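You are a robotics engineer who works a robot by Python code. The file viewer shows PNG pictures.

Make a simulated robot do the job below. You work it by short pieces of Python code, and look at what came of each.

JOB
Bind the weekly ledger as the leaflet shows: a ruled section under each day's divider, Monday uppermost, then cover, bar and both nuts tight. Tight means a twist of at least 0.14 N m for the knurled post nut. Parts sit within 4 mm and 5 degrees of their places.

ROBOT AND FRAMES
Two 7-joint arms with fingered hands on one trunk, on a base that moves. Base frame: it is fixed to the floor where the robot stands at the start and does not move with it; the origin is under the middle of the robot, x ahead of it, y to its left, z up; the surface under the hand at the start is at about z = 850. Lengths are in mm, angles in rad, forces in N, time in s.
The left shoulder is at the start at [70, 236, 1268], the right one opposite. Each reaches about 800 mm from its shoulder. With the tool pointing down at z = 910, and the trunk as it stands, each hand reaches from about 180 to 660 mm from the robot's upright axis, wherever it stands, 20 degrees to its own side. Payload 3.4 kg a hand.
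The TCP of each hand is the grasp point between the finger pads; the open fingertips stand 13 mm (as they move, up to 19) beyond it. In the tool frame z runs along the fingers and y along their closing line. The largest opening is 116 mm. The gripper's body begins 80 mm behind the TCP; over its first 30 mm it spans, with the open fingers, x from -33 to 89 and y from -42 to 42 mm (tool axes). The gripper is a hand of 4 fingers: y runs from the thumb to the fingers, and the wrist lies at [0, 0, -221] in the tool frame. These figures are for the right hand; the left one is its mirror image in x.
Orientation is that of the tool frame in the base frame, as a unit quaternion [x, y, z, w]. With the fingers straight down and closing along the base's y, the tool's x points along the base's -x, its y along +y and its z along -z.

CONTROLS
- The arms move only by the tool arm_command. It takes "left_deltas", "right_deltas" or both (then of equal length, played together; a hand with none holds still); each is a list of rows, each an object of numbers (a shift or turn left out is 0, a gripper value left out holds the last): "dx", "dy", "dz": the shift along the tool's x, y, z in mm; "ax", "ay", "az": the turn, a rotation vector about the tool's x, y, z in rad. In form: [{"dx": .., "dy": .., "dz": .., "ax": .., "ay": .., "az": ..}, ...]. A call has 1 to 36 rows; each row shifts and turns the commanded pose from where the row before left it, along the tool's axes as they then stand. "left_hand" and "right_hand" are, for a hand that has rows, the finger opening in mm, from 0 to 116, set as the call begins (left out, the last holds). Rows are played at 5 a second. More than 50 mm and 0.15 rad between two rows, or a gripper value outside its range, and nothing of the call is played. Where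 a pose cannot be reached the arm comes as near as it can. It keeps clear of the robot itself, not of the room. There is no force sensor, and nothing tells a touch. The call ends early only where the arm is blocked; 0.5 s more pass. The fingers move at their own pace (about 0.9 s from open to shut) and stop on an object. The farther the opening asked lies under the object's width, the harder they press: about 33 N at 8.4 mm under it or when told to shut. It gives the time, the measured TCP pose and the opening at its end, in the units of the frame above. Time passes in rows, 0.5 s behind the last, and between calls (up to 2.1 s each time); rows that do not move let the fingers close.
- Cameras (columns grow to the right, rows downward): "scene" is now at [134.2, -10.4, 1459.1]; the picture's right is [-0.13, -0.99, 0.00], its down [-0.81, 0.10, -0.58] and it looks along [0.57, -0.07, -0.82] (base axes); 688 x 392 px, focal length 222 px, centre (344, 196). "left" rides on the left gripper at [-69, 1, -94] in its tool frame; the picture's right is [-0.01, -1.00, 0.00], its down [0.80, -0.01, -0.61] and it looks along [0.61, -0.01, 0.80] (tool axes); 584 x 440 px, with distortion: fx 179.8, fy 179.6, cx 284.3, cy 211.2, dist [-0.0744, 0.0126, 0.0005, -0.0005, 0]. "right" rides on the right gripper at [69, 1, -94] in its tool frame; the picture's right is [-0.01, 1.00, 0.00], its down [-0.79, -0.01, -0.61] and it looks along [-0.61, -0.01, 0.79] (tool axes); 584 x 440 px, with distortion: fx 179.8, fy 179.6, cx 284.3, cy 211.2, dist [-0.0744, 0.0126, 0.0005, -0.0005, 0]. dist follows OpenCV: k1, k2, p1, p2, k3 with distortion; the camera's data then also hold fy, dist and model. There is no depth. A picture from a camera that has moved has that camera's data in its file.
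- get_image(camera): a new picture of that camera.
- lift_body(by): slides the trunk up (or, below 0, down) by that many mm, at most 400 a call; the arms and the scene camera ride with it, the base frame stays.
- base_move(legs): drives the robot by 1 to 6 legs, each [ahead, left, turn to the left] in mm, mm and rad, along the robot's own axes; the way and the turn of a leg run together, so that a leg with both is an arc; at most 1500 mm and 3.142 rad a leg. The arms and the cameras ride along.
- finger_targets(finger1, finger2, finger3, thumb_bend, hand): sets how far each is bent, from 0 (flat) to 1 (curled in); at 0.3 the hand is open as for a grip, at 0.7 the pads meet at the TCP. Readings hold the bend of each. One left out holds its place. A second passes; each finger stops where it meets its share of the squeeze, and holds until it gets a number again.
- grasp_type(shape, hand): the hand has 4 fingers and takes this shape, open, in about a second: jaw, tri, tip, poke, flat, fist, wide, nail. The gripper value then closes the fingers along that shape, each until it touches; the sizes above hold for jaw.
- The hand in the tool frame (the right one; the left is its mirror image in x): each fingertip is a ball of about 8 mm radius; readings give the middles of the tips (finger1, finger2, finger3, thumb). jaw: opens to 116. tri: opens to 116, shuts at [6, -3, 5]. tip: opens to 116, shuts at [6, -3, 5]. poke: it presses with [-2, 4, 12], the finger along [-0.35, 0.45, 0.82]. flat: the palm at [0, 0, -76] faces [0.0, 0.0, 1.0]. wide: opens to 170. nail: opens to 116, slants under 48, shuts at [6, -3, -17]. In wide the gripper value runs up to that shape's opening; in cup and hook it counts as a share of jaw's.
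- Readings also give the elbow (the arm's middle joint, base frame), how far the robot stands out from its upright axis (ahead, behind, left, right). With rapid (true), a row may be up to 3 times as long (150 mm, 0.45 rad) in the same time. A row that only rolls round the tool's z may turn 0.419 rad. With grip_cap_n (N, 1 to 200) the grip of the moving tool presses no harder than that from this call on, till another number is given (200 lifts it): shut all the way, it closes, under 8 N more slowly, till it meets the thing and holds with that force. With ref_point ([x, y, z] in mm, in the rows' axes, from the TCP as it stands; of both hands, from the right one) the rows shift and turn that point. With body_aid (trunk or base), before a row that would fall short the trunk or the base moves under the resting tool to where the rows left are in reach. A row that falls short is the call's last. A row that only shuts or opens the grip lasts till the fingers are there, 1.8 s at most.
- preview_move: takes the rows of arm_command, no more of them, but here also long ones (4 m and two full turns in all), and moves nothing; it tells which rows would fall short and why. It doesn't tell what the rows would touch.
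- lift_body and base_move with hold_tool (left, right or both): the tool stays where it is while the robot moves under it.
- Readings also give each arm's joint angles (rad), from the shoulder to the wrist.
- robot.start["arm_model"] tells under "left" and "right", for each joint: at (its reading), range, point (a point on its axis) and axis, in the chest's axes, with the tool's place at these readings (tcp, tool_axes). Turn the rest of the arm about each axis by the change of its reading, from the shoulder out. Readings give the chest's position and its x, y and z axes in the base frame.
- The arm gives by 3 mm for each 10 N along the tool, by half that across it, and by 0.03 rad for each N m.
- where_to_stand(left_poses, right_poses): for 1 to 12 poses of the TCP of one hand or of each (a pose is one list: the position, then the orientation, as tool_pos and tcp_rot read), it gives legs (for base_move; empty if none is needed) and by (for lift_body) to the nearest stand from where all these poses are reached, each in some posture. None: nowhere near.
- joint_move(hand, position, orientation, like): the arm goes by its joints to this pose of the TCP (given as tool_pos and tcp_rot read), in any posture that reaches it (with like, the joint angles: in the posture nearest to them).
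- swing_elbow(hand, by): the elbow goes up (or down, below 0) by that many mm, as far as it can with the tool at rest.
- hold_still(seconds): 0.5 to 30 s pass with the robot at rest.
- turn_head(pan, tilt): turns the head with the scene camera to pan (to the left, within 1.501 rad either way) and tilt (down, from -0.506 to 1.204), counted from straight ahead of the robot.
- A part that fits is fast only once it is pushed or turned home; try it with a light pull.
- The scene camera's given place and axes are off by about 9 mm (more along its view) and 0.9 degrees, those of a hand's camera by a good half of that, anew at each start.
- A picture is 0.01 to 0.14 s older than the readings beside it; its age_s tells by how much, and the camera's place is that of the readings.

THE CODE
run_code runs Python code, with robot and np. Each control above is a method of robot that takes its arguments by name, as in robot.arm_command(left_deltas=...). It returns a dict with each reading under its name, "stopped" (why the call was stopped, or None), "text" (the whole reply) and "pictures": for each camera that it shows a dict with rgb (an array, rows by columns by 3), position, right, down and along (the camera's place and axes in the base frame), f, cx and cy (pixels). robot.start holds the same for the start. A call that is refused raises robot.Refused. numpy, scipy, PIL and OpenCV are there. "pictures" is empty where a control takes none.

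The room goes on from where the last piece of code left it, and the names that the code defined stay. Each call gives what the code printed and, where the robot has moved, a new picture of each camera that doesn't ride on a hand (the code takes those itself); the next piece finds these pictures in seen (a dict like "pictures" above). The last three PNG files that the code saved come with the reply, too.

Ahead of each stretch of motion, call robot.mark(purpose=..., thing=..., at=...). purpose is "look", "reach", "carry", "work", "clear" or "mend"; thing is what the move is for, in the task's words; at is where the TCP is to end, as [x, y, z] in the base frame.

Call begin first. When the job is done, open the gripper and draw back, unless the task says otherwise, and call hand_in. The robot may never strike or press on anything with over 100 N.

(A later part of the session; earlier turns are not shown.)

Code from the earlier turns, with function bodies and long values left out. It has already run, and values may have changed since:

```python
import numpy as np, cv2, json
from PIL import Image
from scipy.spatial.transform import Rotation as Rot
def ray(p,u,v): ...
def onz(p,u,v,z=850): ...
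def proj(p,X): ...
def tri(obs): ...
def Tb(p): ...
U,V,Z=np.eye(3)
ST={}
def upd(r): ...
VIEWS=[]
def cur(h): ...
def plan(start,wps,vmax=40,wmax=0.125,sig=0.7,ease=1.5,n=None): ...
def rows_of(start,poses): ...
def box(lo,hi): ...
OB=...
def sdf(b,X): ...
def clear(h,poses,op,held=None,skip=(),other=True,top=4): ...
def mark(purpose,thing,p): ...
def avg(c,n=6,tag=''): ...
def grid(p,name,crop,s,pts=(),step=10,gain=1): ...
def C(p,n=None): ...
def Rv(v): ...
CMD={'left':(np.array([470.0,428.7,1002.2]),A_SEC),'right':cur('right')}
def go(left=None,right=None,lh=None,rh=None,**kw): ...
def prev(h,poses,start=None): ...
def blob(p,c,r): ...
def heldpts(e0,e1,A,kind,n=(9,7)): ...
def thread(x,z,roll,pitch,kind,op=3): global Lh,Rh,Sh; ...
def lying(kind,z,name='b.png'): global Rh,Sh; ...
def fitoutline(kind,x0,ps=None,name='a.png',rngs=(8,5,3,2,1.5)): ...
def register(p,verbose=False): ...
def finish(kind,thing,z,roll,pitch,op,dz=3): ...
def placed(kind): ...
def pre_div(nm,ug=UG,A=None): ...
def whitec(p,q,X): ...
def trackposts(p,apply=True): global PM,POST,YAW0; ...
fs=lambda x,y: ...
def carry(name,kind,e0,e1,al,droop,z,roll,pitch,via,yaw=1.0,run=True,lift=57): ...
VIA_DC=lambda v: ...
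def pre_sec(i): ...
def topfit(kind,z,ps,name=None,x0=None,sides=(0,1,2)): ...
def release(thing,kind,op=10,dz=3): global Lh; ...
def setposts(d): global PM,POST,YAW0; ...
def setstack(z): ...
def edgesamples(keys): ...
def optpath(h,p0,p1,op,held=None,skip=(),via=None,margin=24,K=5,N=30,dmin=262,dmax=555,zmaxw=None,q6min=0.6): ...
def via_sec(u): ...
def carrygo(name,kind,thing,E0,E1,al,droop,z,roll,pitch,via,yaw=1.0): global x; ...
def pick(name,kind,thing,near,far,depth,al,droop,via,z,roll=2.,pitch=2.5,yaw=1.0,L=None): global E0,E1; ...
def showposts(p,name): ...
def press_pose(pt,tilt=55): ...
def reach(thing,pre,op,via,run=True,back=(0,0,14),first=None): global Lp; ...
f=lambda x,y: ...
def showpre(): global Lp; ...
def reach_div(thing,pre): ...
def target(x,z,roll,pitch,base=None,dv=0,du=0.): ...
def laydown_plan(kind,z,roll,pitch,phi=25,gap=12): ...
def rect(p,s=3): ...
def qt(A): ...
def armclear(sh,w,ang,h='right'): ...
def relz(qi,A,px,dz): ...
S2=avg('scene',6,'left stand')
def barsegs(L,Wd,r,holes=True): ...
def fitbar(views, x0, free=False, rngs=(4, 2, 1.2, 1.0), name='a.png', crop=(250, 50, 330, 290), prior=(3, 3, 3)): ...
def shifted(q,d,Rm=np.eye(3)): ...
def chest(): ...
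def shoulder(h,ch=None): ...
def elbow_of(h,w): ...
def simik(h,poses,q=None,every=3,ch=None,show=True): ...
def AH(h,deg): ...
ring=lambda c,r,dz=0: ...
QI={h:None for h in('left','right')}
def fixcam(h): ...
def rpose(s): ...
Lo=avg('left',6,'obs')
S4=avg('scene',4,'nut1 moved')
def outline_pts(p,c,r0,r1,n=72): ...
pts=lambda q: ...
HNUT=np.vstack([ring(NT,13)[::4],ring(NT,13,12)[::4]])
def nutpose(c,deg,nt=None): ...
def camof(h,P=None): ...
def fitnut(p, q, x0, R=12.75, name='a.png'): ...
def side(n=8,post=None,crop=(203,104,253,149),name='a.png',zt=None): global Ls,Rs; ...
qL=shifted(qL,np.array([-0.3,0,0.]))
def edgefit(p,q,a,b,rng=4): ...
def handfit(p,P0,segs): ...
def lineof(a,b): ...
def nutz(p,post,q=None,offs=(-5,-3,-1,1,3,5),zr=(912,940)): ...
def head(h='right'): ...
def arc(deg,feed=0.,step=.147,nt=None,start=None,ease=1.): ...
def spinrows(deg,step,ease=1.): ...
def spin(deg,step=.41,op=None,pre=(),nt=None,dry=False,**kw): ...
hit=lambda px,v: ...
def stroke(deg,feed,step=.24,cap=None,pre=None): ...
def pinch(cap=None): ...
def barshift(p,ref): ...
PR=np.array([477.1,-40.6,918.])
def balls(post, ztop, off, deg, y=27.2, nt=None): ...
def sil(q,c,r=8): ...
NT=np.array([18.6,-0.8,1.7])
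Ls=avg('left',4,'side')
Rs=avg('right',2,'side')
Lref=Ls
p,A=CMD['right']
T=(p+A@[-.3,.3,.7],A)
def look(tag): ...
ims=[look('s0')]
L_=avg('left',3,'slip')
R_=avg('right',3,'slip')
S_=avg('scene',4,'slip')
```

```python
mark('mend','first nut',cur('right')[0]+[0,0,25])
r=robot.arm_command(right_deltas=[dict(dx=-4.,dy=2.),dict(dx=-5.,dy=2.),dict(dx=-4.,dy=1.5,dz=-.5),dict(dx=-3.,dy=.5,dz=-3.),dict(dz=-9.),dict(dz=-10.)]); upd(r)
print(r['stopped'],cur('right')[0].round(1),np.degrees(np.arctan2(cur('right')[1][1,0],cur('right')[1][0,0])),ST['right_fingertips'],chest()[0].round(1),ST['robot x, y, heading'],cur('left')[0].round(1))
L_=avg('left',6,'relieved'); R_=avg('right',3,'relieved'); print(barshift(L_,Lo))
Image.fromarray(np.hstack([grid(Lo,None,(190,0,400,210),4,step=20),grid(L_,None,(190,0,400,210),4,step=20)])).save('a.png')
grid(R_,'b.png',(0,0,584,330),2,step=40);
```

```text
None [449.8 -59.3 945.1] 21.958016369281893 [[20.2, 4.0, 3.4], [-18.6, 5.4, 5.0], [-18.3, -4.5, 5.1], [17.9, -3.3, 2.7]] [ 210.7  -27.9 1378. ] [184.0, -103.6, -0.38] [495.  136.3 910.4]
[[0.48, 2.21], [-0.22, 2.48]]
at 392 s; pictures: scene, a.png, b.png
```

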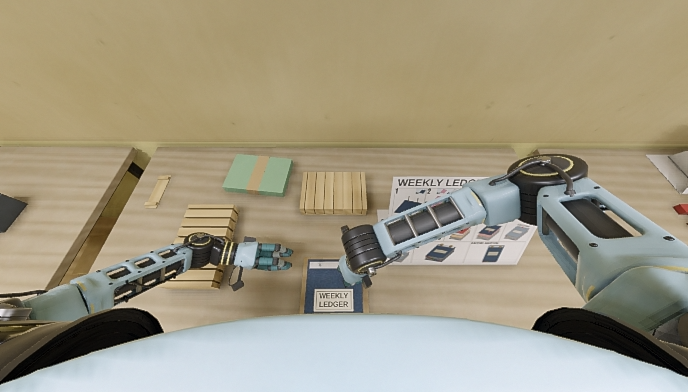

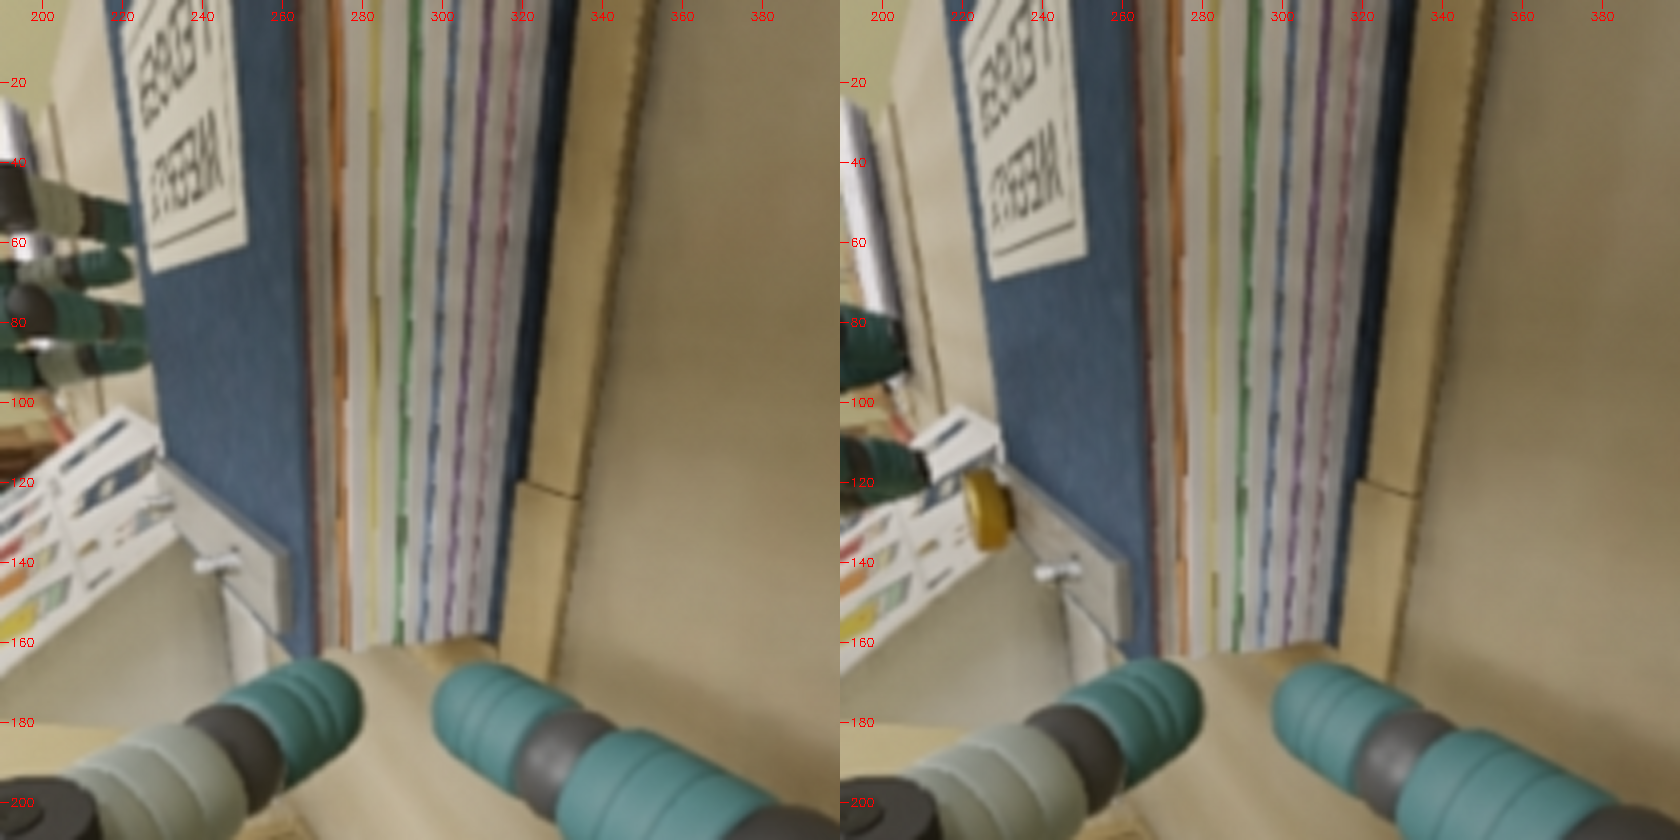

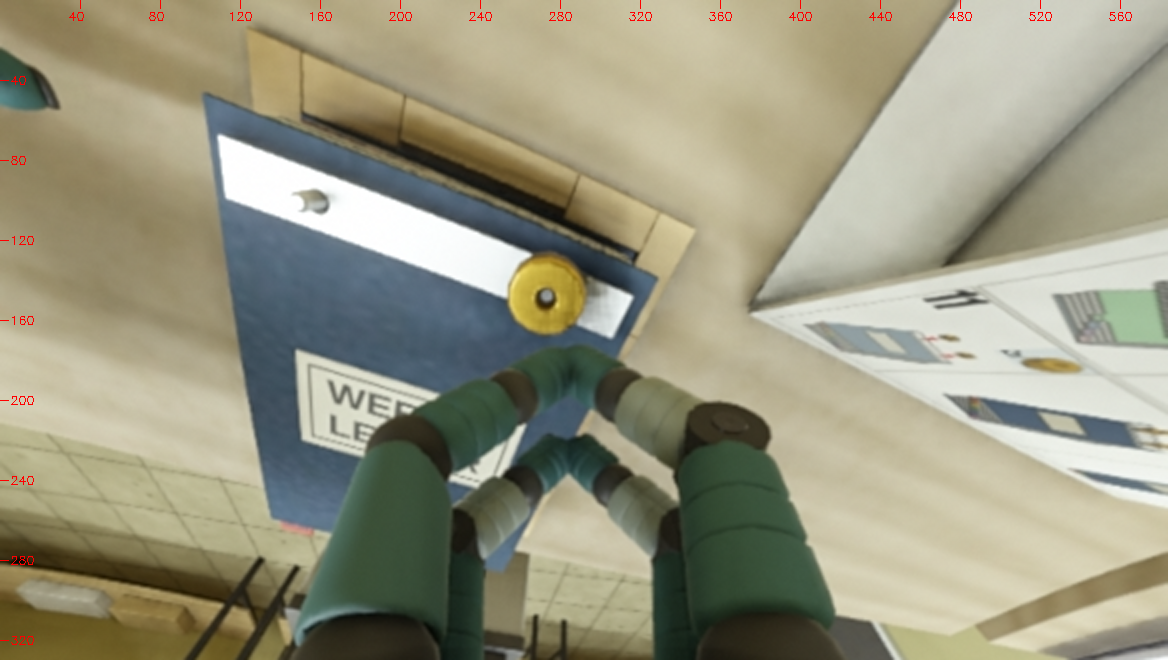

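```python
L_=avg('left',16,'seat1'); Lseat=L_; print(nutz(L_,PR),nutz(L_,PR,offs=(-9,-7,7,9)))
bar=np.array([[a,b,907.2] for a in(-9,9) for b in np.linspace(-70,70,30)])+[476.4,-1.3,0]
grid(L_,'a.png',(212,108,268,166),16,[proj(qL,ring(np.r_[PR[:2],921],12.8)),proj(qL,ring(np.r_[PR[:2],907.5],9)),proj(qL,bar)],step=5)
pr_,Ar=cur('right'); CMD['right']=(pr_-[-1,1.5,.7],AH('right',22))
qR=camof('right',(pr_,AH('right',22))); print('nut',onz(qR,273.2,148,921).round(1),'left post',onz(qR,149.5,100.5,918).round(1))
S_=avg('scene',4,'x'); 
# second nut from the left-stand scene view and the left hand's earlier view
X,e=tri([(C(S2),504.3,178.3),(C(VIEWS[113]),149.4,136),(C(VIEWS[2]),123.8,152.4)]); print(X.round(1),e)
grid(S2,'b.png',(455,135,545,215),10,step=10);
```

```text
(921.0, 0.06) (921.1, 0.07)
nut [480.5 -39.3 921. ] left post [480.7  41.1 918. ]
[ 742.3 -300.2  850.2] [array([ 0.8, -0.4]), array([0.4, 0.6]), array([ 1.2, -0.7])]
at 392 s; pictures: a.png, b.png
```

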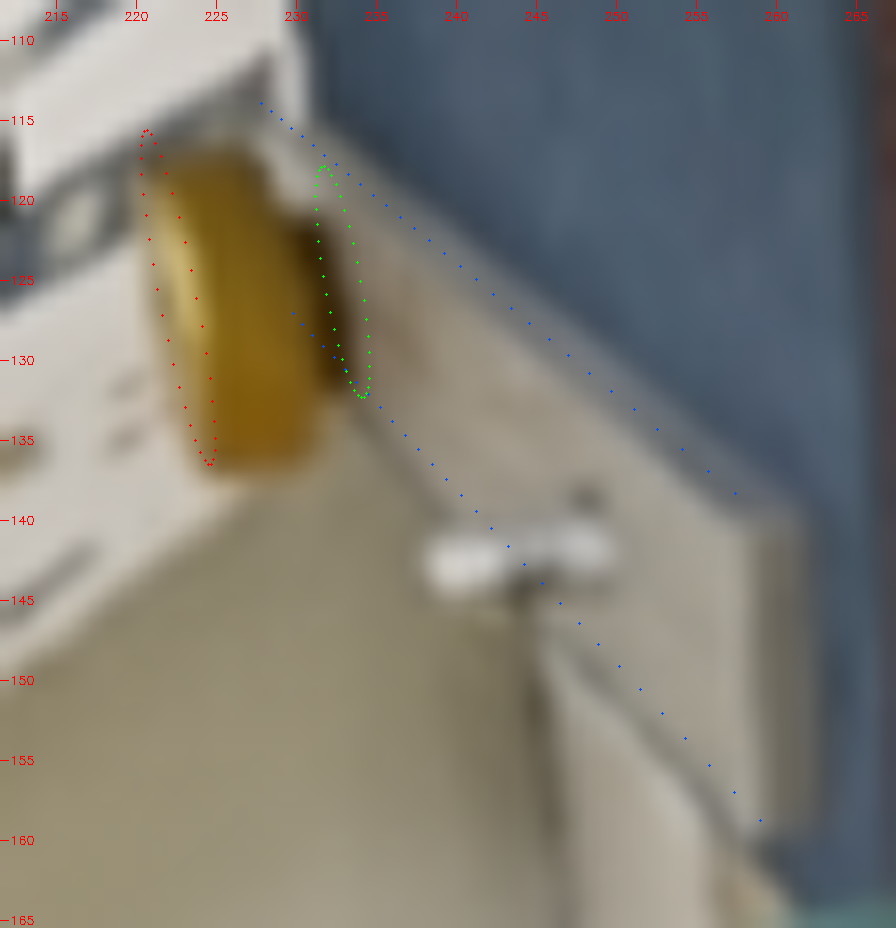

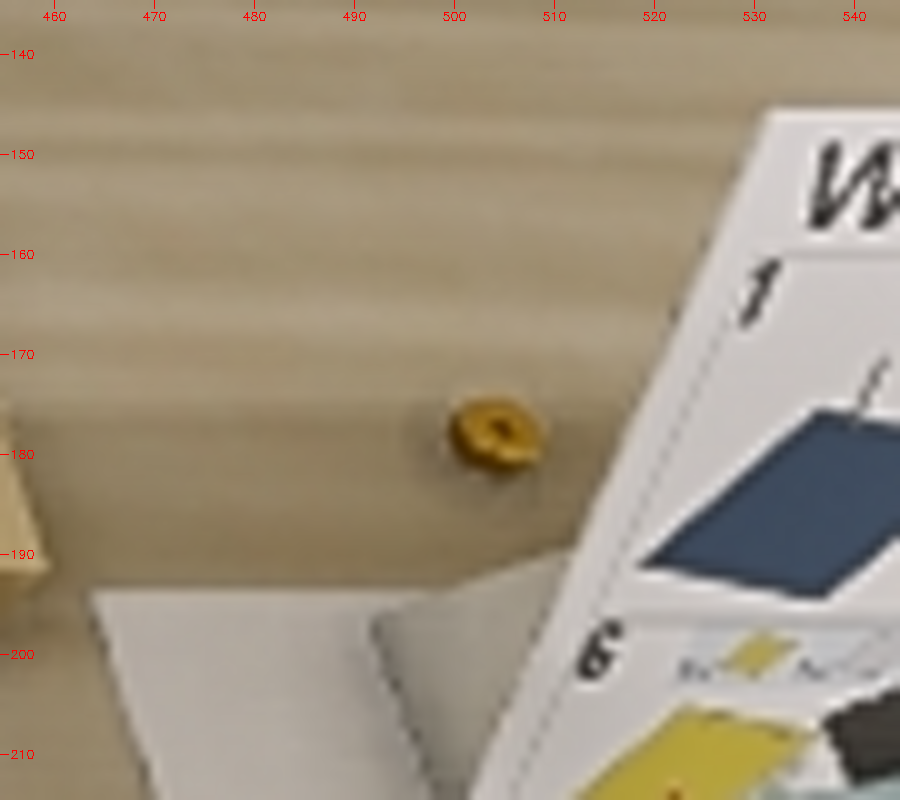

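```python
for nm,q_,px in(('scene',C(S2),(504.8,177.6)),('left',C(VIEWS[113]),(149.4,136)),('right',C(VIEWS[2]),(123.8,152.4))): print(nm,onz(q_,*px,862.5).round(1))
c2=C(S2); print('strut foot',onz(c2,491.5,197,853).round(1),'plate corner',onz(c2,463.5,193.7,853).round(1))
# leaflet's top-left corner and the strut's edge, triangulated
print(tri([(c2,531.2,145.5),(C(S_),390.5,176.3)]))
c113=C(VIEWS[113]); print('strut foot',onz(c113,173.5,81,853).round(1))
def plane_hit(q,px,v): o,d=ray(q,*px); return (o+d*(v-o[1])/d[1]).round(1)
print('strut edge',[plane_hit(c113,px,-266) for px in((173.5,81),(160,40),(146,0))],[plane_hit(c2,px,-266) for px in((491.5,197),(499,214))])
print('strut back',[onz(c113,*px,z).round(1) for px,z in(((2,27),900),((100,64),870))])
grid(S_,'a.png',(370,160,580,280),6,step=20);
```

```text
scene [ 735.2 -288.8  862.5]
left [ 736.4 -290.7  862.5]
right [ 737.  -293.6  862.5]
strut foot [ 669.3 -229.5  853. ] plate corner [ 681.1 -145.7  853. ]
(array([ 637.36, -140.9 , 1119.37]), [array([-0. , -0.3]), array([0. , 0.2])])
strut foot [ 671.8 -231.6  853. ]
strut edge [array([ 680.6, -266. ,  788.4]), array([ 631.5, -266. ,  787.9]), array([ 594.3, -266. ,  788.3])] [array([ 695.6, -266. ,  805.9]), array([ 631.3, -266. ,  810.2])]
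strut back [array([ 625.4, -340.1,  900. ]), array([ 649.7, -300.7,  870. ])]
at 392 s; pictures: a.png
```

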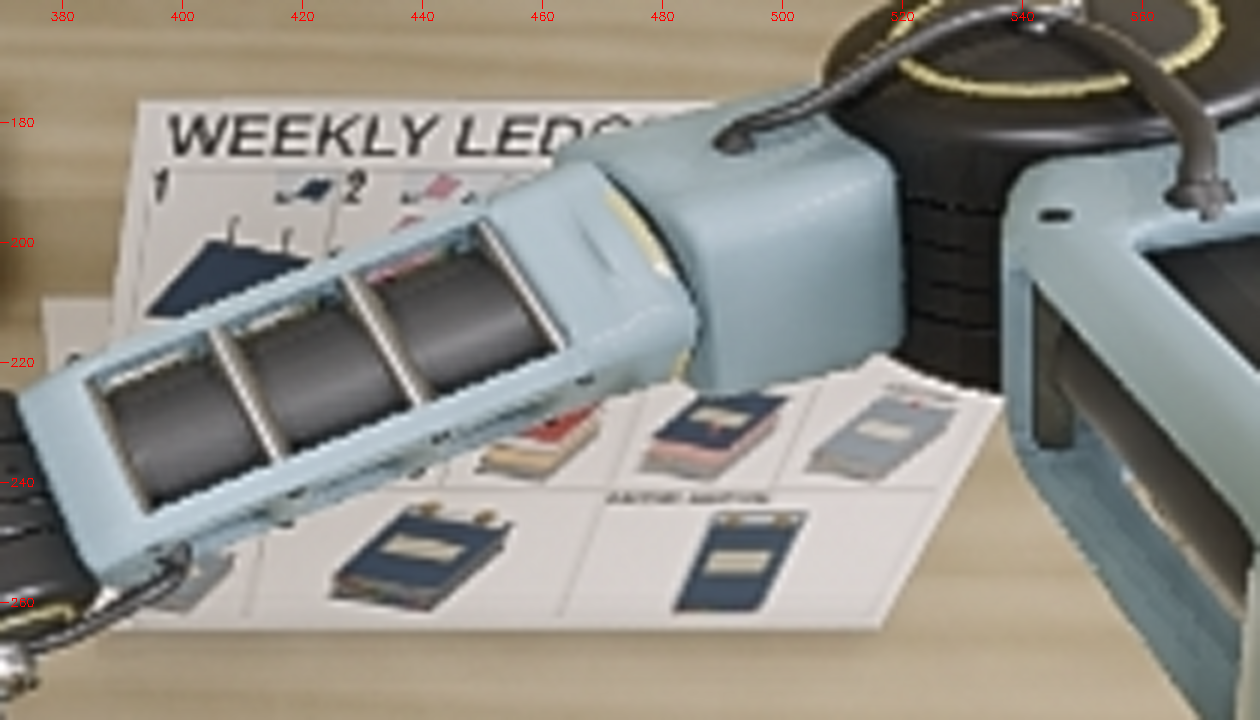

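```python
print([plane_hit(c113,px,-231.5) for px in((173.5,81),(100,64),(2,27))],[plane_hit(c2,px,-230) for px in((491.5,197),(501,192.5),(511.5,189.5))])
def obox(a,b,v0,v1,t):
    a,b=np.array([a[0],0,a[1]],float),np.array([b[0],0,b[1]],float); x=(b-a)/np.linalg.norm(b-a); return ((a+b)/2+[0,(v0+v1)/2,0],np.stack([x,V,np.cross(x,V)],1),np.array([np.linalg.norm(b-a)/2,abs(v1-v0)/2,t]))
OB['leaflet']=obox((490,853),(644,1118),-572,-142,3); OB['strut']=obox((673,853),(600,1045),-236,-226,3); OB['lfoot']=box((490,-572,850),(686,-143,853.5))
N2=np.array([736,-291,862.5]); OB['nut2']=box(N2-[13,13,12],N2+[13,13,0]); OB['nutR']=box((465,-54,906),(491,-27,921.5))
c0,Rc0=chest(); chT=(c0,Rv([0,0,25])@Rc0)
def armclr(o):
    return [round(float((sdf(OB['leaflet'],np.linspace(w,e,30))-np.linspace(45,55,30)).min())) for q_,e,w,_ in o]
def turned(P,deg=25): return (c0+Rv([0,0,deg])@(P[0]-c0),Rv([0,0,deg])@P[1])
def outpath(st,h0,h1,nt,zend=915):
    wp=[(st[0],0),((600,10,965),.3),((715,-40,965),.55),((755,-130,960),.75),((758,-230,945),.92)]
    end=nutpose(np.r_[N2[:2],zend],h1,nt)
    return plan(st,[(np.array(p,float),AH('right',h0+(h1-h0)*s)) for p,s in wp[1:]]+[end+(25,)],wmax=.145)
for dz in(0,45):
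  chT=(c0+[0,0,dz],Rv([0,0,25])@Rc0)
  for h1,nt in((-150,NT),(20,np.array([-19,0,1.7]))):
    st=turned(CMD['right']); st=(st[0]+[0,0,dz],st[1]); pl=outpath(st,47,h1,nt); g=nutpose(N2,h1,nt)
    o=simik('right',pl+[g],ch=chT,every=100,show=False); print(dz,h1,len(pl),armclr(o),o[-1][0].round(2),o[-1][1].round(),clear('right',pl,36,top=3,other=False),clear('right',[g],36,top=5,other=False))
```

```text
[array([ 671.8, -231.5,  853.3]), array([ 645.2, -231.5,  951.2]), array([ 630.2, -231.5,  993.9])] [array([ 669.7, -230. ,  852.4]), array([ 661. , -230. ,  894.7]), array([ 647.8, -230. ,  933.3])]
0 -150 26 [84, 83, 82, 81, 78, 75, 72, 69, 65, 61, 59, 59, 60, 61, 62, 63, 65, 68, 69, 67, 65, 62, 58, 50, 42, 39, 8] [ 0.86  1.19 -1.62  1.35 -1.71  0.83  1.71] [ 560. -394. 1294.] [(('hand', 'postL'), (15.4, 0)), (('hand', 'bar'), (26.4, 0)), (('hand', 'nutR'), (29.7, 2))] [(('hand', 'nut2'), (1.0, 0)), (('hand', 'table'), (1.7, 0)), (('hand', 'lfoot'), (28.6, 0)), (('hand', 'strut'), (39.2, 0)), (('hand', 'leaflet'), (63.7, 0))]
0 20 17 [85, 87, 86, 82, 77, 71, 67, 67, 68, 69, 73, 71, 67, 61, 54, 47, 44, 16] [ 1.09  1.17 -1.93  1.34 -1.59  0.75 -1.27] [ 573. -386. 1309.] [(('hand', 'postL'), (16.7, 0)), (('hand', 'bar'), (27.0, 0)), (('hand', 'nutR'), (30.0, 1))] [(('hand', 'table'), (1.7, 0)), (('hand', 'nut2'), (3.4, 0)), (('hand', 'lfoot'), (33.6, 0)), (('hand', 'strut'), (46.1, 0)), (('hand', 'leaflet'), (65.7, 0))]
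45 -150 26 [124, 120, 115, 109, 103, 95, 88, 81, 75, 71, 68, 66, 67, 68, 68, 67, 68, 71, 73, 72, 70, 67, 63, 55, 47, 44, 12] [ 0.75  1.06 -1.57  1.16 -1.68  0.76  1.63] [ 563. -372. 1307.] [(('hand', 'nut2'), (42.5, 25)), (('hand', 'drack'), (47.8, 18)), (('hand', 'postL'), (49.0, 3))] [(('hand', 'nut2'), (1.0, 0)), (('hand', 'table'), (1.7, 0)), (('hand', 'lfoot'), (28.6, 0)), (('hand', 'strut'), (39.2, 0)), (('hand', 'leaflet'), (63.7, 0))]
45 20 17 [124, 120, 112, 101, 90, 80, 75, 74, 73, 72, 75, 75, 72, 66, 59, 52, 49, 20] [ 0.97  1.04 -1.91  1.14 -1.5   0.66 -1.35] [ 580. -361. 1324.] [(('hand', 'nut2'), (43.0, 16)), (('hand', 'drack'), (47.8, 10)), (('hand', 'postL'), (48.2, 2))] [(('hand', 'table'), (1.7, 0)), (('hand', 'nut2'), (3.4, 0)), (('hand', 'lfoot'), (33.6, 0)), (('hand', 'strut'), (46.1, 0)), (('hand', 'leaflet'), (65.7, 0))]
at 392 s; pictures: none, as the robot has not moved
```

```python
TURN=30; chT=(c0,Rv([0,0,TURN])@Rc0)
M1=(np.array([690,-45,962.]),AH('right',-72))
mid=optpath('right',CMD['right'],M1,36,margin=32,via=[((520,-40,962),AH('right',-5)),((610,-30,965),AH('right',-40))])
pl1=plan(CMD['right'],mid,wmax=.14); print(len(pl1),clear('right',pl1[1:],36),prev('right',pl1)); o=simik('right',pl1,every=6); print(armclr(o))
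chs=[(c0,Rv([0,0,TURN*s])@Rc0) for s in np.linspace(0,1,9)]
o=simik('right',[M1]*9,o[-1][0],ch=chs,every=8); print(armclr(o))
ol=simik('left',[CMD['left']]*9,ch=chs,every=8)
preN=nutpose(np.r_[N2[:2],915],-165)
pl2=plan(M1,[((745,-110,962),AH('right',-100)),((762,-210,950),AH('right',-138)),preN+(25,)],wmax=.14)
o=simik('right',pl2+[nutpose(N2,-165)],o[-1][0],ch=chT,every=6); print(armclr(o),clear('right',pl2,36,other=False))
```

```text
14 [(('hand', 'nutR'), (26.4, 0)), (('hand', 'leaflet'), (32.1, 5)), (('hand', 'postR'), (33.7, 0)), (('hand', 'bar'), (41.2, 0))] every row is in reach
0 [456. -58. 949.] [ 0.  0. -1.] [ 1.16  0.39 -1.96  2.08 -2.19  1.31 -0.06] 0.0 0.0 [ 513. -344. 1263.] [ 456.  -59. 1171.] 343
6 [568. -46. 966.] [ 0.    0.01 -1.  ] [ 1.14  0.37 -1.73  1.77 -2.04  1.35  0.34] 0.0 0.0 [ 515. -338. 1264.] [ 567.  -48. 1188.] 410
12 [683. -45. 962.] [ 0.  0. -1.] [ 1.12  0.21 -1.57  1.25 -1.96  1.35  0.73] 0.0 0.0 [ 523. -293. 1260.] [ 683.  -45. 1184.] 502
13 [690. -45. 962.] [ 0.  0. -1.] [ 1.12  0.19 -1.56  1.21 -1.96  1.35  0.75] 0.0 0.0 [ 523. -288. 1260.] [ 690.  -45. 1183.] 507
[134, 131, 123, 112, 100, 88, 77, 67, 58, 51, 46, 43, 42, 42]
0 [690. -45. 962.] [-0. -0. -1.] [ 1.12  0.19 -1.56  1.21 -1.96  1.35  0.75] 0.0 0.0 [ 523. -288. 1260.] [ 690.  -45. 1183.] 507
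8 [690. -45. 962.] [-0. -0. -1.] [ 1.01  1.03 -1.52  1.85 -1.98  1.24  1.09] 0.0 0.0 [ 617. -320. 1292.] [ 690.  -45. 1183.] 393
[42, 42, 42, 42, 44, 45, 47, 50, 53]
0 [497. 136. 910.] [-0.   -0.91 -0.42] [ 0.07  1.04 -0.95  1.55 -0.72  0.88  0.96] 0.0 0.0 [ 305.  432. 1220.] [ 497.  337. 1004.] 453
8 [497. 136. 910.] [-0.   -0.91 -0.42] [ 0.59  0.42 -1.23  1.07 -1.08  1.23  1.17] 0.0 0.0 [ 240.  360. 1166.] [ 497.  337. 1004.] 526
0 [695. -51. 962.] [ 0. -0. -1.] [ 1.    1.04 -1.51  1.84 -1.97  1.24  1.11] 0.0 0.0 [ 616. -324. 1293.] [ 695.  -51. 1183.] 395
6 [ 753. -159.  956.] [ 0. -0. -1.] [ 0.94  1.27 -1.46  1.72 -1.84  1.12  1.52] 0.0 0.0 [ 589. -374. 1317.] [ 753. -159. 1178.] 421
12 [ 755. -278.  920.] [ 0. -0. -1.] [ 0.81  1.44 -1.5   1.59 -1.7   0.88  1.98] 0.0 0.0 [ 560. -408. 1336.] [ 755. -278. 1141.] 446
14 [ 754. -285.  864.] [-0. -0. -1.] [ 0.73  1.31 -1.54  1.4  -1.67  0.77  1.96] 0.0 0.0 [ 571. -389. 1306.] [ 754. -285. 1086.] 478
[53, 54, 58, 64, 68, 68, 69, 69, 68, 65, 60, 53, 47, 45, 15] [(('hand', 'nut2'), (43.0, 13)), (('hand', 'drack'), (47.5, 5)), (('hand', 'table'), (54.2, 13)), (('hand', 'leaflet'), (62.7, 12))]
at 392 s; pictures: scene
```

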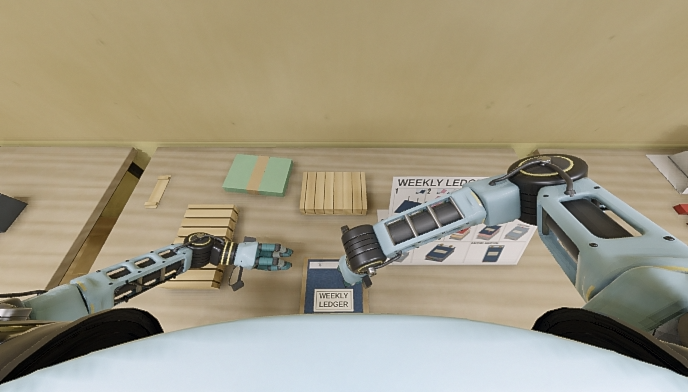

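```python
mark('reach','second nut',nutpose(N2,-165)[0]); go(right=pl1,rh=37)
def armnow():
    p,A=cur('right'); w=p-221*A[:,2]; e=Tb(ST['right_elbow']); return round(float((sdf(OB['leaflet'],np.linspace(w,e,30))-np.linspace(45,55,30)).min())),e.round()
print(armnow())
if armnow()[0]>22:
    pl0,pr0=cur('left')[0],cur('right')[0]
    r=robot.base_move(legs=[[0,0,float(np.radians(TURN))]],hold_tool='both'); upd(r); c,Rc=chest()
    print(r['stopped'],c.round(1),np.degrees(Rot.from_matrix(Rc).as_rotvec()).round(1),ST['right_joint angles'],ST['left_joint angles'],armnow())
    for h,p0 in(('left',pl0),('right',pr0)): print(h,(cur(h)[0]-p0).round(1),np.degrees(Rot.from_matrix(cur(h)[1]@CMD[h][1].T).as_rotvec()).round(2))
    R_=avg('right',3,'behind'); grid(R_,'a.png',(0,0,584,440),2,step=40);
```

```text
right err [-0.7  0.3  0.8] [-0.15 -0.05  0.1 ] open 38.3 q [1.11, 0.206, -1.545, 1.255, -1.986, 1.37, 0.766] elb [ 525. -295. 1257.]
rows 14 t 395.5 stopped None chest z 1377.4
(41, array([ 525., -295., 1257.]))
None [ 213.9  -28.8 1377.9] [-0.   0.1 29.8] [0.967, 1.047, -1.475, 1.885, -2.005, 1.26, 1.098] [0.576, 0.443, -1.227, 1.117, -1.08, 1.213, 1.176] (50, array([ 615., -329., 1287.]))
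left [ 0.9 -0.7  1.4] [-0.2   0.26 -0.14]
right [ 0.5 -1.8 -0.6] [ 0.26 -0.25  0.1 ]
at 400 s; pictures: scene, a.png
```

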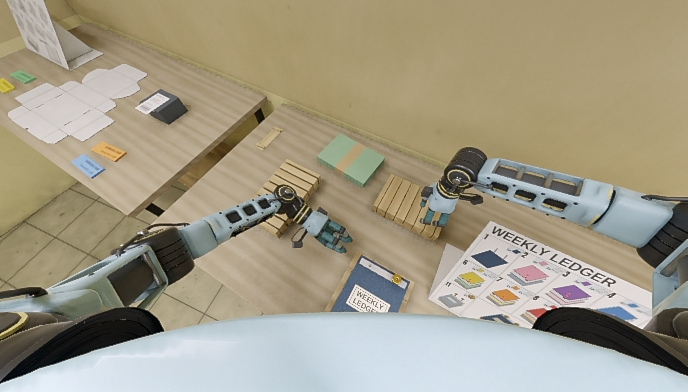

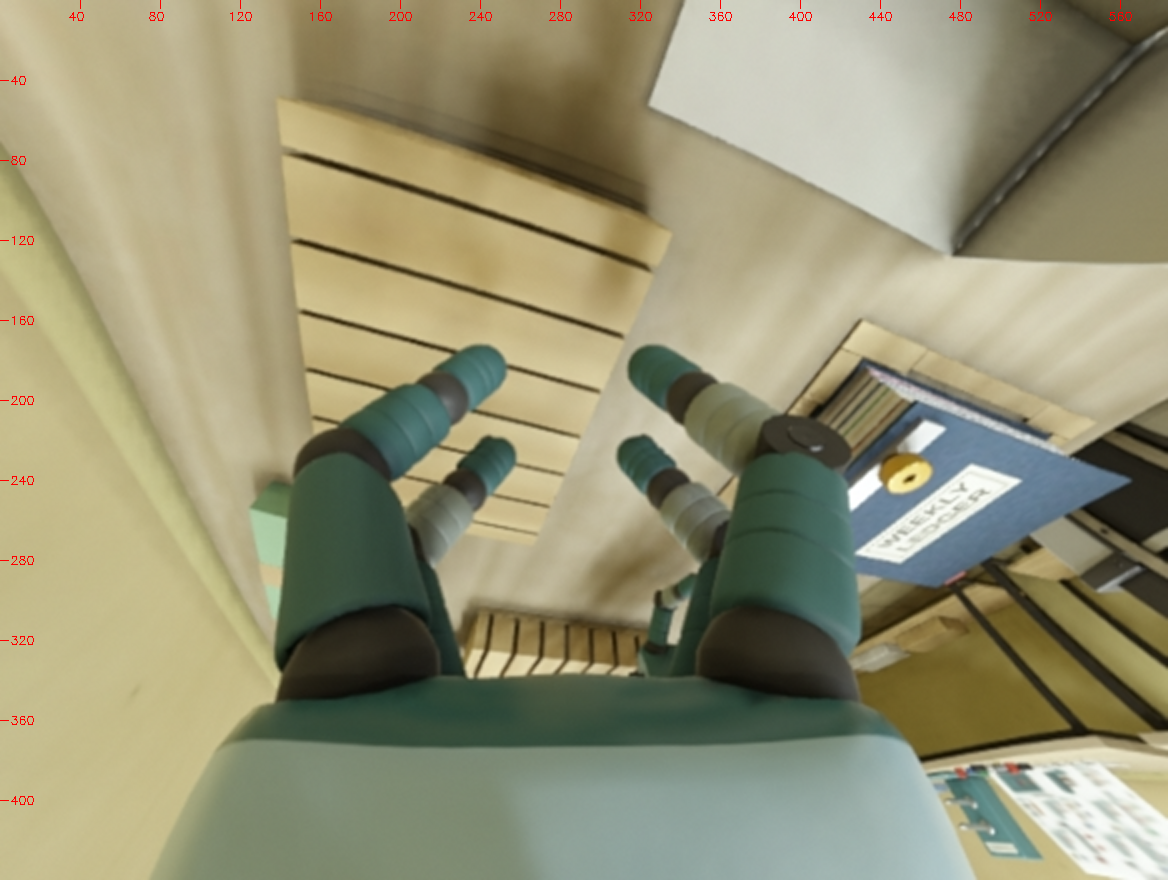

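```python
CMD['right']=(CMD['right'][0]+[0.5,-1.5,-.3],CMD['right'][1])
pl2=plan(CMD['right'],[((745,-110,962),AH('right',-100)),((762,-210,950),AH('right',-138)),preN+(25,)],wmax=.14)
o=simik('right',pl2,show=False); t=prev('right',pl2); print(armclr(o),t)
if t.startswith('every') and min(armclr(o))>30:
    go(right=pl2); print(armnow())
    Rn=avg('right',4,'nut2 pre'); grid(Rn,'a.png',(0,0,584,440),2,step=40); grid(Rn,'b.png',(250,125,320,195),10,step=10)
```

```text
[51, 53, 57, 63, 67, 68, 68, 68, 68, 65, 59, 53, 47, 44] every row is in reach
right err [-2.1  0.5  0.8] [ 0.25 -0.04  0.19] open 38.3 q [0.695, 1.464, -1.4, 1.607, -1.705, 0.871, 2.009] elb [ 558. -412. 1336.]
rows 14 t 404.4 stopped None chest z 1377.3
(43, array([ 558., -412., 1336.]))
at 404 s; pictures: scene, a.png, b.png
```

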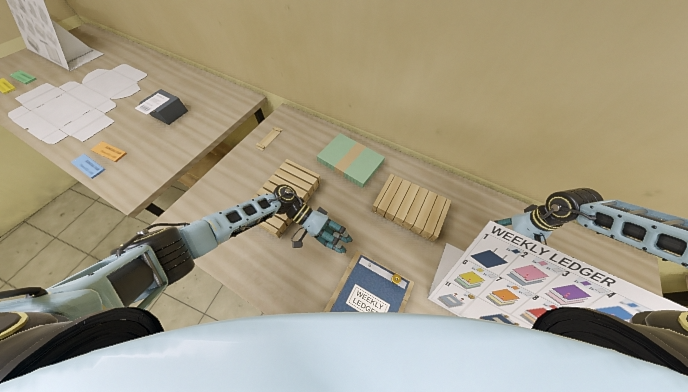

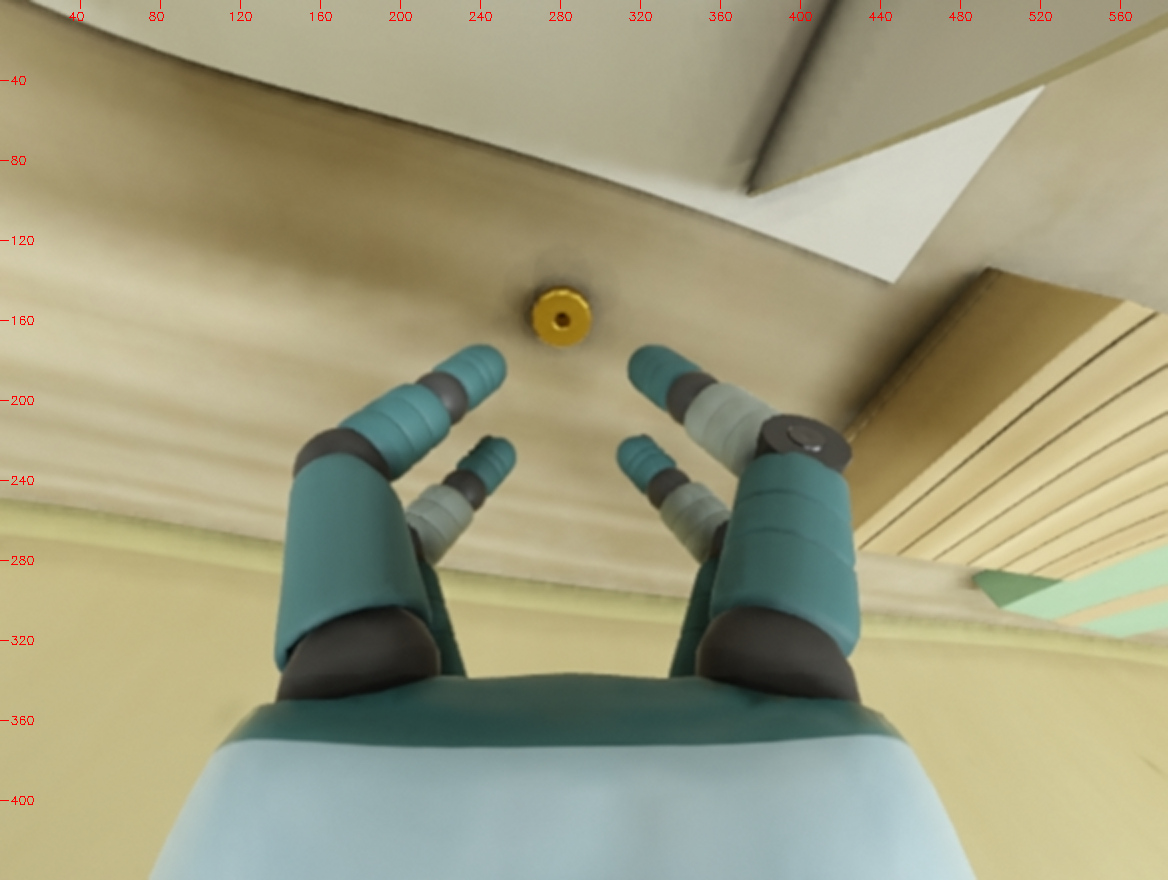

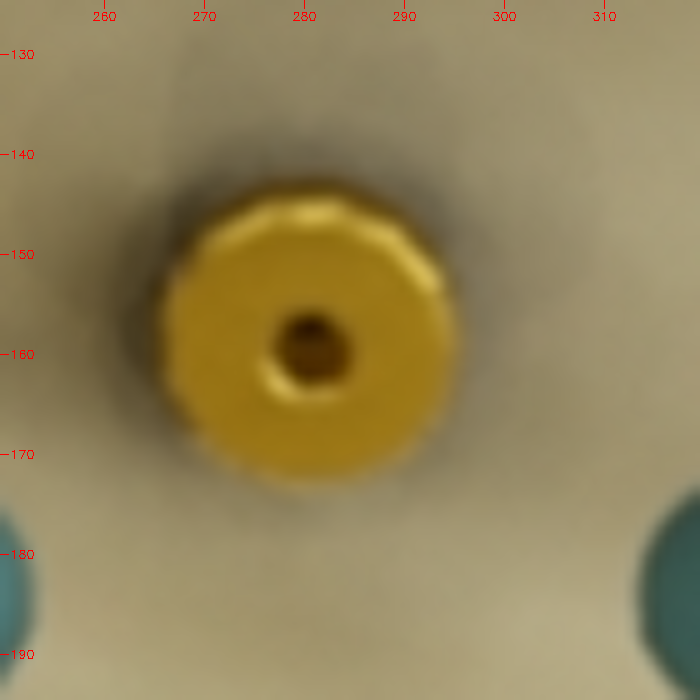

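```python
r=robot.swing_elbow(hand='right',by=45); upd(r); print(r['stopped'],armnow(),ST['right_joint angles'],(cur('right')[0]-CMD['right'][0]).round(1))
Rn=avg('right',3,'nut2 pre'); c=blob(Rn,(280.7,159.8),5)[0]; print(c)
p,A=CMD['right']; nt=onz(QI['right'],*c,cur('right')[0][2]-862.5); print(nt.round(1),(cur('right')[0]+A@nt).round(1))
G=p+A@(nt-np.r_[19.0,-0.9,1.4]); pl=plan(CMD['right'],[(G+[0,0,14],A,14)],ease=1); o=simik('right',pl+[(G,A)],show=False); print(G.round(1),armclr(o))
if min(armclr(o))>18:
    go(right=pl); print(armnow())
    Rn=avg('right',4,'nut2 near'); grid(Rn,'a.png',(235,135,335,235),8,[proj(QI['right'],ring(np.array([19,-.9,15.4]),12.7,1)),proj(QI['right'],ring(np.array([19,-.9,15.4]),3.7))],step=10)
```

```text
None (48, array([ 570., -398., 1361.])) [1.548, 1.421, -2.354, 1.602, -1.606, 0.759, 2.021] [-2.5  0.4  0.9]
[280.26 159.97]
[15.6 -3.  55.1] [ 736.9 -291.9  862.5]
[ 757.6 -286.5  863. ] [48, 43, 38, 36, 30]
right err [-1.7  1.3  1. ] [ 0.25 -0.04  0.19] open 38.3 q [1.316, 1.309, -2.231, 1.463, -1.534, 0.658, 1.984] elb [ 591. -381. 1340.]
rows 4 t 407.4 stopped None chest z 1379.3
(33, array([ 591., -381., 1340.]))
at 407 s; pictures: scene, a.png
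```

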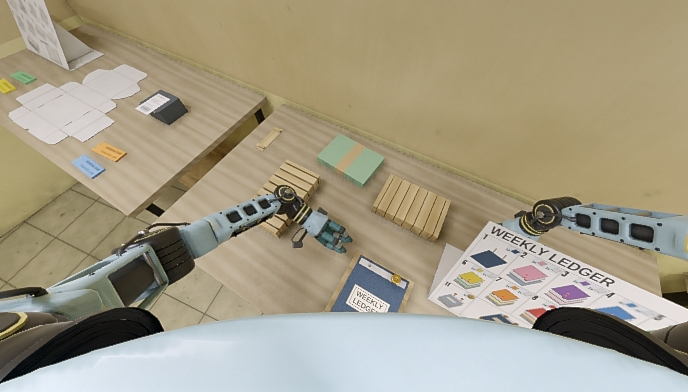

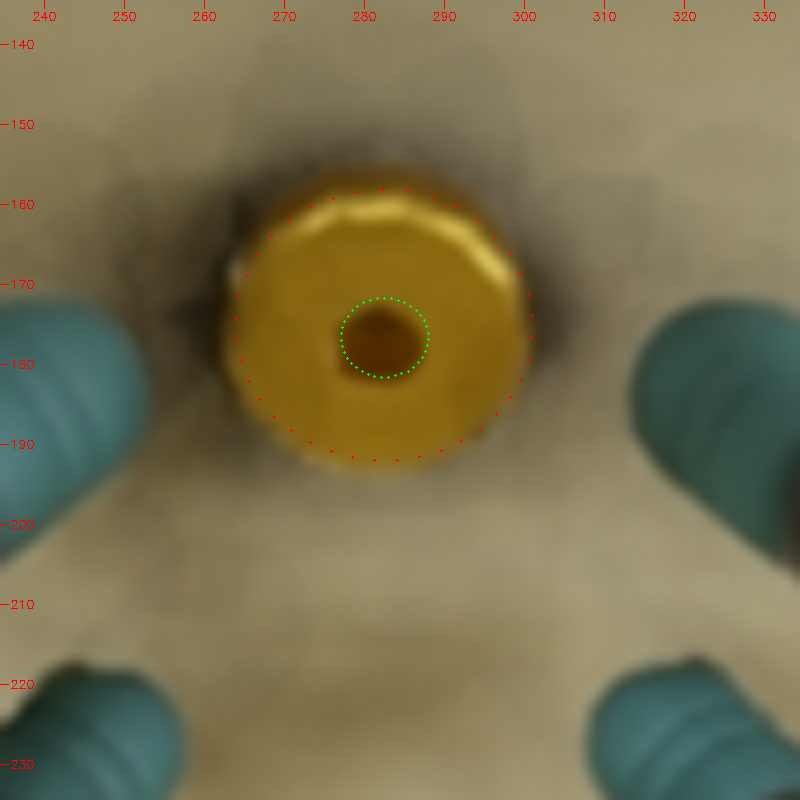

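```python
G2=G+A@[-.6,-.2,0]; go(right=plan(CMD['right'],[(G2,A,6)],ease=1)); print(armnow())
go(right=[CMD['right']]*3,rh=15); print(ST['right_fingertips'])
Rn=avg('right',4,'nut2 grip'); grid(Rn,'a.png',(240,150,330,245),8,[proj(QI['right'],ring(np.array([19,-.9,1.4]),12.7,1)),proj(QI['right'],ring(np.array([19,-.9,1.4]),3.7))],step=10);
```

```text
right err [-2.1  1.2  1.1] [0.11 0.04 0.19] open 37.9 q [1.25, 1.278, -2.19, 1.417, -1.513, 0.635, 1.965] elb [ 591. -375. 1330.]
rows 4 t 408.5 stopped None chest z 1376.3
(26, array([ 591., -375., 1330.]))
right err [-2.1  1.4  0.9] [ 0.25 -0.04  0.19] open 21.2 q [1.25, 1.278, -2.19, 1.417, -1.513, 0.634, 1.967] elb [ 591. -375. 1330.]
rows 3 t 409.6 stopped None chest z 1376.3
[[18.8, 18.7, 3.7], [-20.4, 5.2, 0.3], [-18.8, -5.3, -0.1], [18.3, -16.5, 3.9]]
at 410 s; pictures: scene, a.png
```

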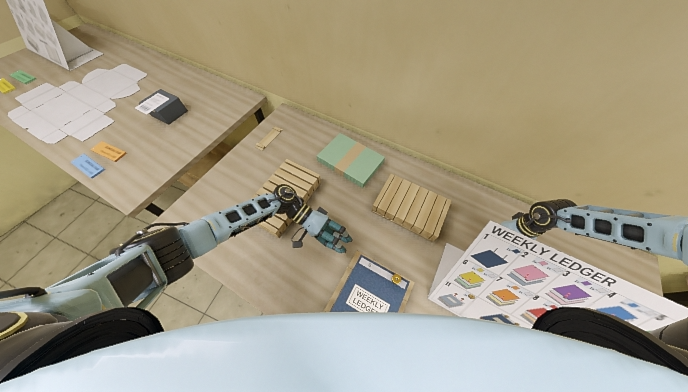

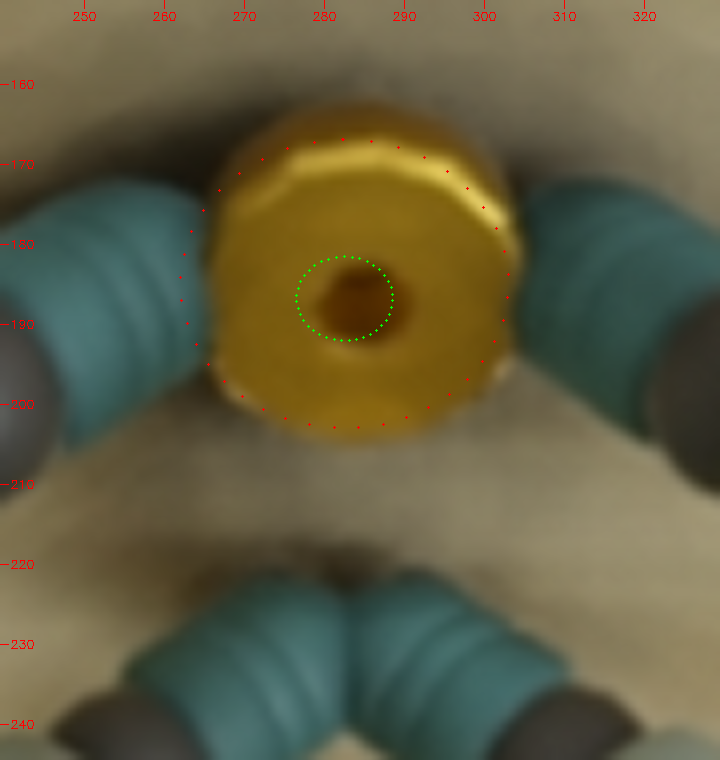

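```python
del OB['nut2']
PL=np.array([477.6,39.6,918.]); NT=onz(QI['right'],284.4,187.8,1.2); print(NT.round(2))
OB['postL']=box((474,36,850),(481,43,918)); OB['bar']=box((468,-71,900),(487,69,907.5))
hd=110; e=np.array([np.cos(np.radians(hd)),np.sin(np.radians(hd)),0]); hovN=nutpose(PL-23*e+[0,0,18],hd)
p,A=CMD['right']
wp=[(p+[0,0,22],Rv([0,0,4])@A,9),((760,-225,935),AH('right',-122)),((745,-115,958),AH('right',-68)),((675,-25,960),AH('right',-8)),((575,5,952),AH('right',54)),hovN]
pl=plan(CMD['right'],wp,wmax=.148,ease=1.0); print(len(pl),max(np.linalg.norm([r[k] for k in('ax','ay','az')]) for r in rows_of(CMD['right'],pl)))
print(clear('right',pl[3:],24,HNUT,top=6)); o=simik('right',pl,every=6); print(armclr(o))
if len(pl)<=36: print(prev('right',pl))
o=simik('right',arc(-250,0,step=.3,start=nutpose(PL+[0,0,8],hd)),o[-1][0],every=5); print(armclr(o))
```

```text
[18.51  0.21  1.2 ]
36 0.1455
[(('hand', 'nutR'), (3.6, 32)), (('held', 'postL'), (8.5, 32)), (('hand', 'postR'), (13.6, 32)), (('held', 'bar'), (16.3, 32)), (('hand', 'bar'), (17.2, 32)), (('hand', 'postL'), (18.6, 30))]
0 [ 758. -287.  867.] [ 0.  0. -1.] [ 1.26  1.27 -2.19  1.41 -1.51  0.65  1.95] 0.0 0.0 [ 594. -377. 1329.] [ 758. -287. 1089.] 477
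6 [ 760. -234.  927.] [ 0.  0. -1.] [ 1.43  1.34 -2.15  1.63 -1.67  0.86  1.51] 0.0 0.0 [ 588. -388. 1348.] [ 760. -233. 1149.] 437
12 [ 748. -135.  954.] [ 0.  0. -1.] [ 1.5   1.16 -2.13  1.73 -1.72  0.97  0.93] 0.0 0.0 [ 619. -348. 1352.] [ 747. -134. 1175.] 418
18 [698. -54. 959.] [ 0.  0. -1.] [ 1.52  0.97 -2.14  1.84 -1.79  0.99  0.37] 0.0 0.0 [ 643. -301. 1352.] [ 698.  -54. 1181.] 395
24 [626. -10. 956.] [-0.  0. -1.] [ 1.54  0.81 -2.21  1.98 -1.89  0.99 -0.16] 0.0 0.0 [ 655. -258. 1353.] [ 626.  -10. 1177.] 365
30 [547.   4. 947.] [-0.  0. -1.] [ 1.55  0.63 -2.31  2.12 -2.03  0.96 -0.67] 0.0 0.0 [ 661. -211. 1353.] [ 548.    3. 1169.] 333
35 [492.   1. 937.] [-0. -0. -1.] [ 1.56  0.45 -2.41  2.2  -2.15  0.93 -1.03] 0.0 0.0 [ 659. -165. 1353.] [ 492.    1. 1159.] 315
[28, 32, 36, 42, 48, 54, 60, 64, 66, 68, 69, 70, 71, 70, 68, 65, 63, 63, 65, 68, 71, 72, 73, 74, 76, 79, 83, 87, 90, 93, 96, 99, 102, 106, 110, 112]
every row is in reach
0 [481.  21. 927.] [ 0.  0. -1.] [ 1.49  0.39 -2.34  2.12 -2.14  0.96 -0.88] 0.0 0.0 [ 654. -148. 1334.] [ 481.   21. 1149.] 332
5 [460.  34. 927.] [ 0.  0. -1.] [ 1.18  0.49 -2.06  2.11 -2.25  1.22  0.45] 0.0 0.0 [ 639. -181. 1269.] [ 460.   34. 1149.] 335
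10 [470.  56. 927.] [ 0.  0. -1.] [ 0.91  0.53 -1.76  2.03 -2.32  1.4   1.71] 0.0 0.0 [ 613. -203. 1219.] [ 470.   56. 1149.] 354
15 [492.  51. 927.] [ 0.  0. -1.] [ 0.67  0.59 -1.49  2.02 -2.42  1.51  2.82] 0.0 0.0 [ 584. -236. 1188.] [ 492.   51. 1149.] 356
[112, 104, 97, 90, 83, 76, 70, 64, 58, 53, 48, 43, 39, 36, 34, 34]
at 410 s; pictures: scene
```

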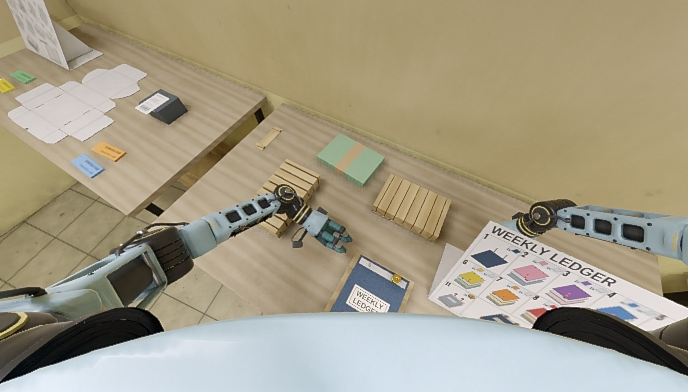

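```python
hovN=nutpose(PL-23*e+[0,0,24],hd); wp[-1]=hovN
pl=plan(CMD['right'],wp,wmax=.148,ease=1.0); t=prev('right',pl); print(len(pl),t,clear('right',pl[3:],20,HNUT,top=3))
assert t.startswith('every')
mark('carry','second nut',nutpose(PL+[0,0,8],hd)[0]); go(right=pl); print(ST['right_fingertips'],armnow())
pl0,pr0=cur('left')[0],cur('right')[0]
r=robot.base_move(legs=[[0,0,-float(np.radians(TURN))]],hold_tool='both'); upd(r); c,Rc=chest()
print(r['stopped'],c.round(1),np.degrees(Rot.from_matrix(Rc).as_rotvec()).round(1),ST['right_joint angles'],ST['left_joint angles'],armnow())
for h,p0 in(('left',pl0),('right',pr0)): print(h,(cur(h)[0]-p0).round(1),cur(h)[0].round(1),np.degrees(Rot.from_matrix(cur(h)[1]@CMD[h][1].T).as_rotvec()).round(2))
Rn6=avg('right',6,'nut2 hover'); Lo6=avg('left',8,'nut2 hover')
Image.fromarray(np.hstack([grid(Rn6,None,(240,110,330,220),8,step=10),grid(Lo6,None,(190,100,270,180),11,step=10)])).save('a.png')
```

```text
36 every row is in reach [(('hand', 'nutR'), (9.6, 32)), (('held', 'postL'), (13.3, 32)), (('hand', 'postR'), (18.6, 32))]
right err [-1.8  1.6  1.6] [ 0.07 -0.41 -0.44] open 20.6 q [1.41, 0.578, -2.255, 2.22, -2.217, 1.086, -1.107] elb [ 659. -193. 1322.]
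rows 36 t 418.0 stopped None chest z 1380.3
[[18.4, 18.0, 3.9], [-20.4, 5.2, 0.3], [-18.8, -5.3, -0.1], [19.3, -16.7, 3.9]] (99, array([ 659., -193., 1322.]))
None [ 211.9  -27.2 1380.3] [-0.1  0.1 -0.2] [1.368, 0.066, -2.107, 1.817, -1.943, 1.11, -1.597] [0.056, 1.052, -0.958, 1.562, -0.691, 0.867, 0.934] (122, array([ 542., -258., 1309.]))
left [ 0.2  0.9 -1.6] [494.3 135.6 911.2] [-0.31  0.01 -0.27]
right [ 0.4  0.5 -0.2] [490.1   2.6 944.6] [-0.09 -0.21 -0.12]
at 423 s; pictures: scene, a.png
```

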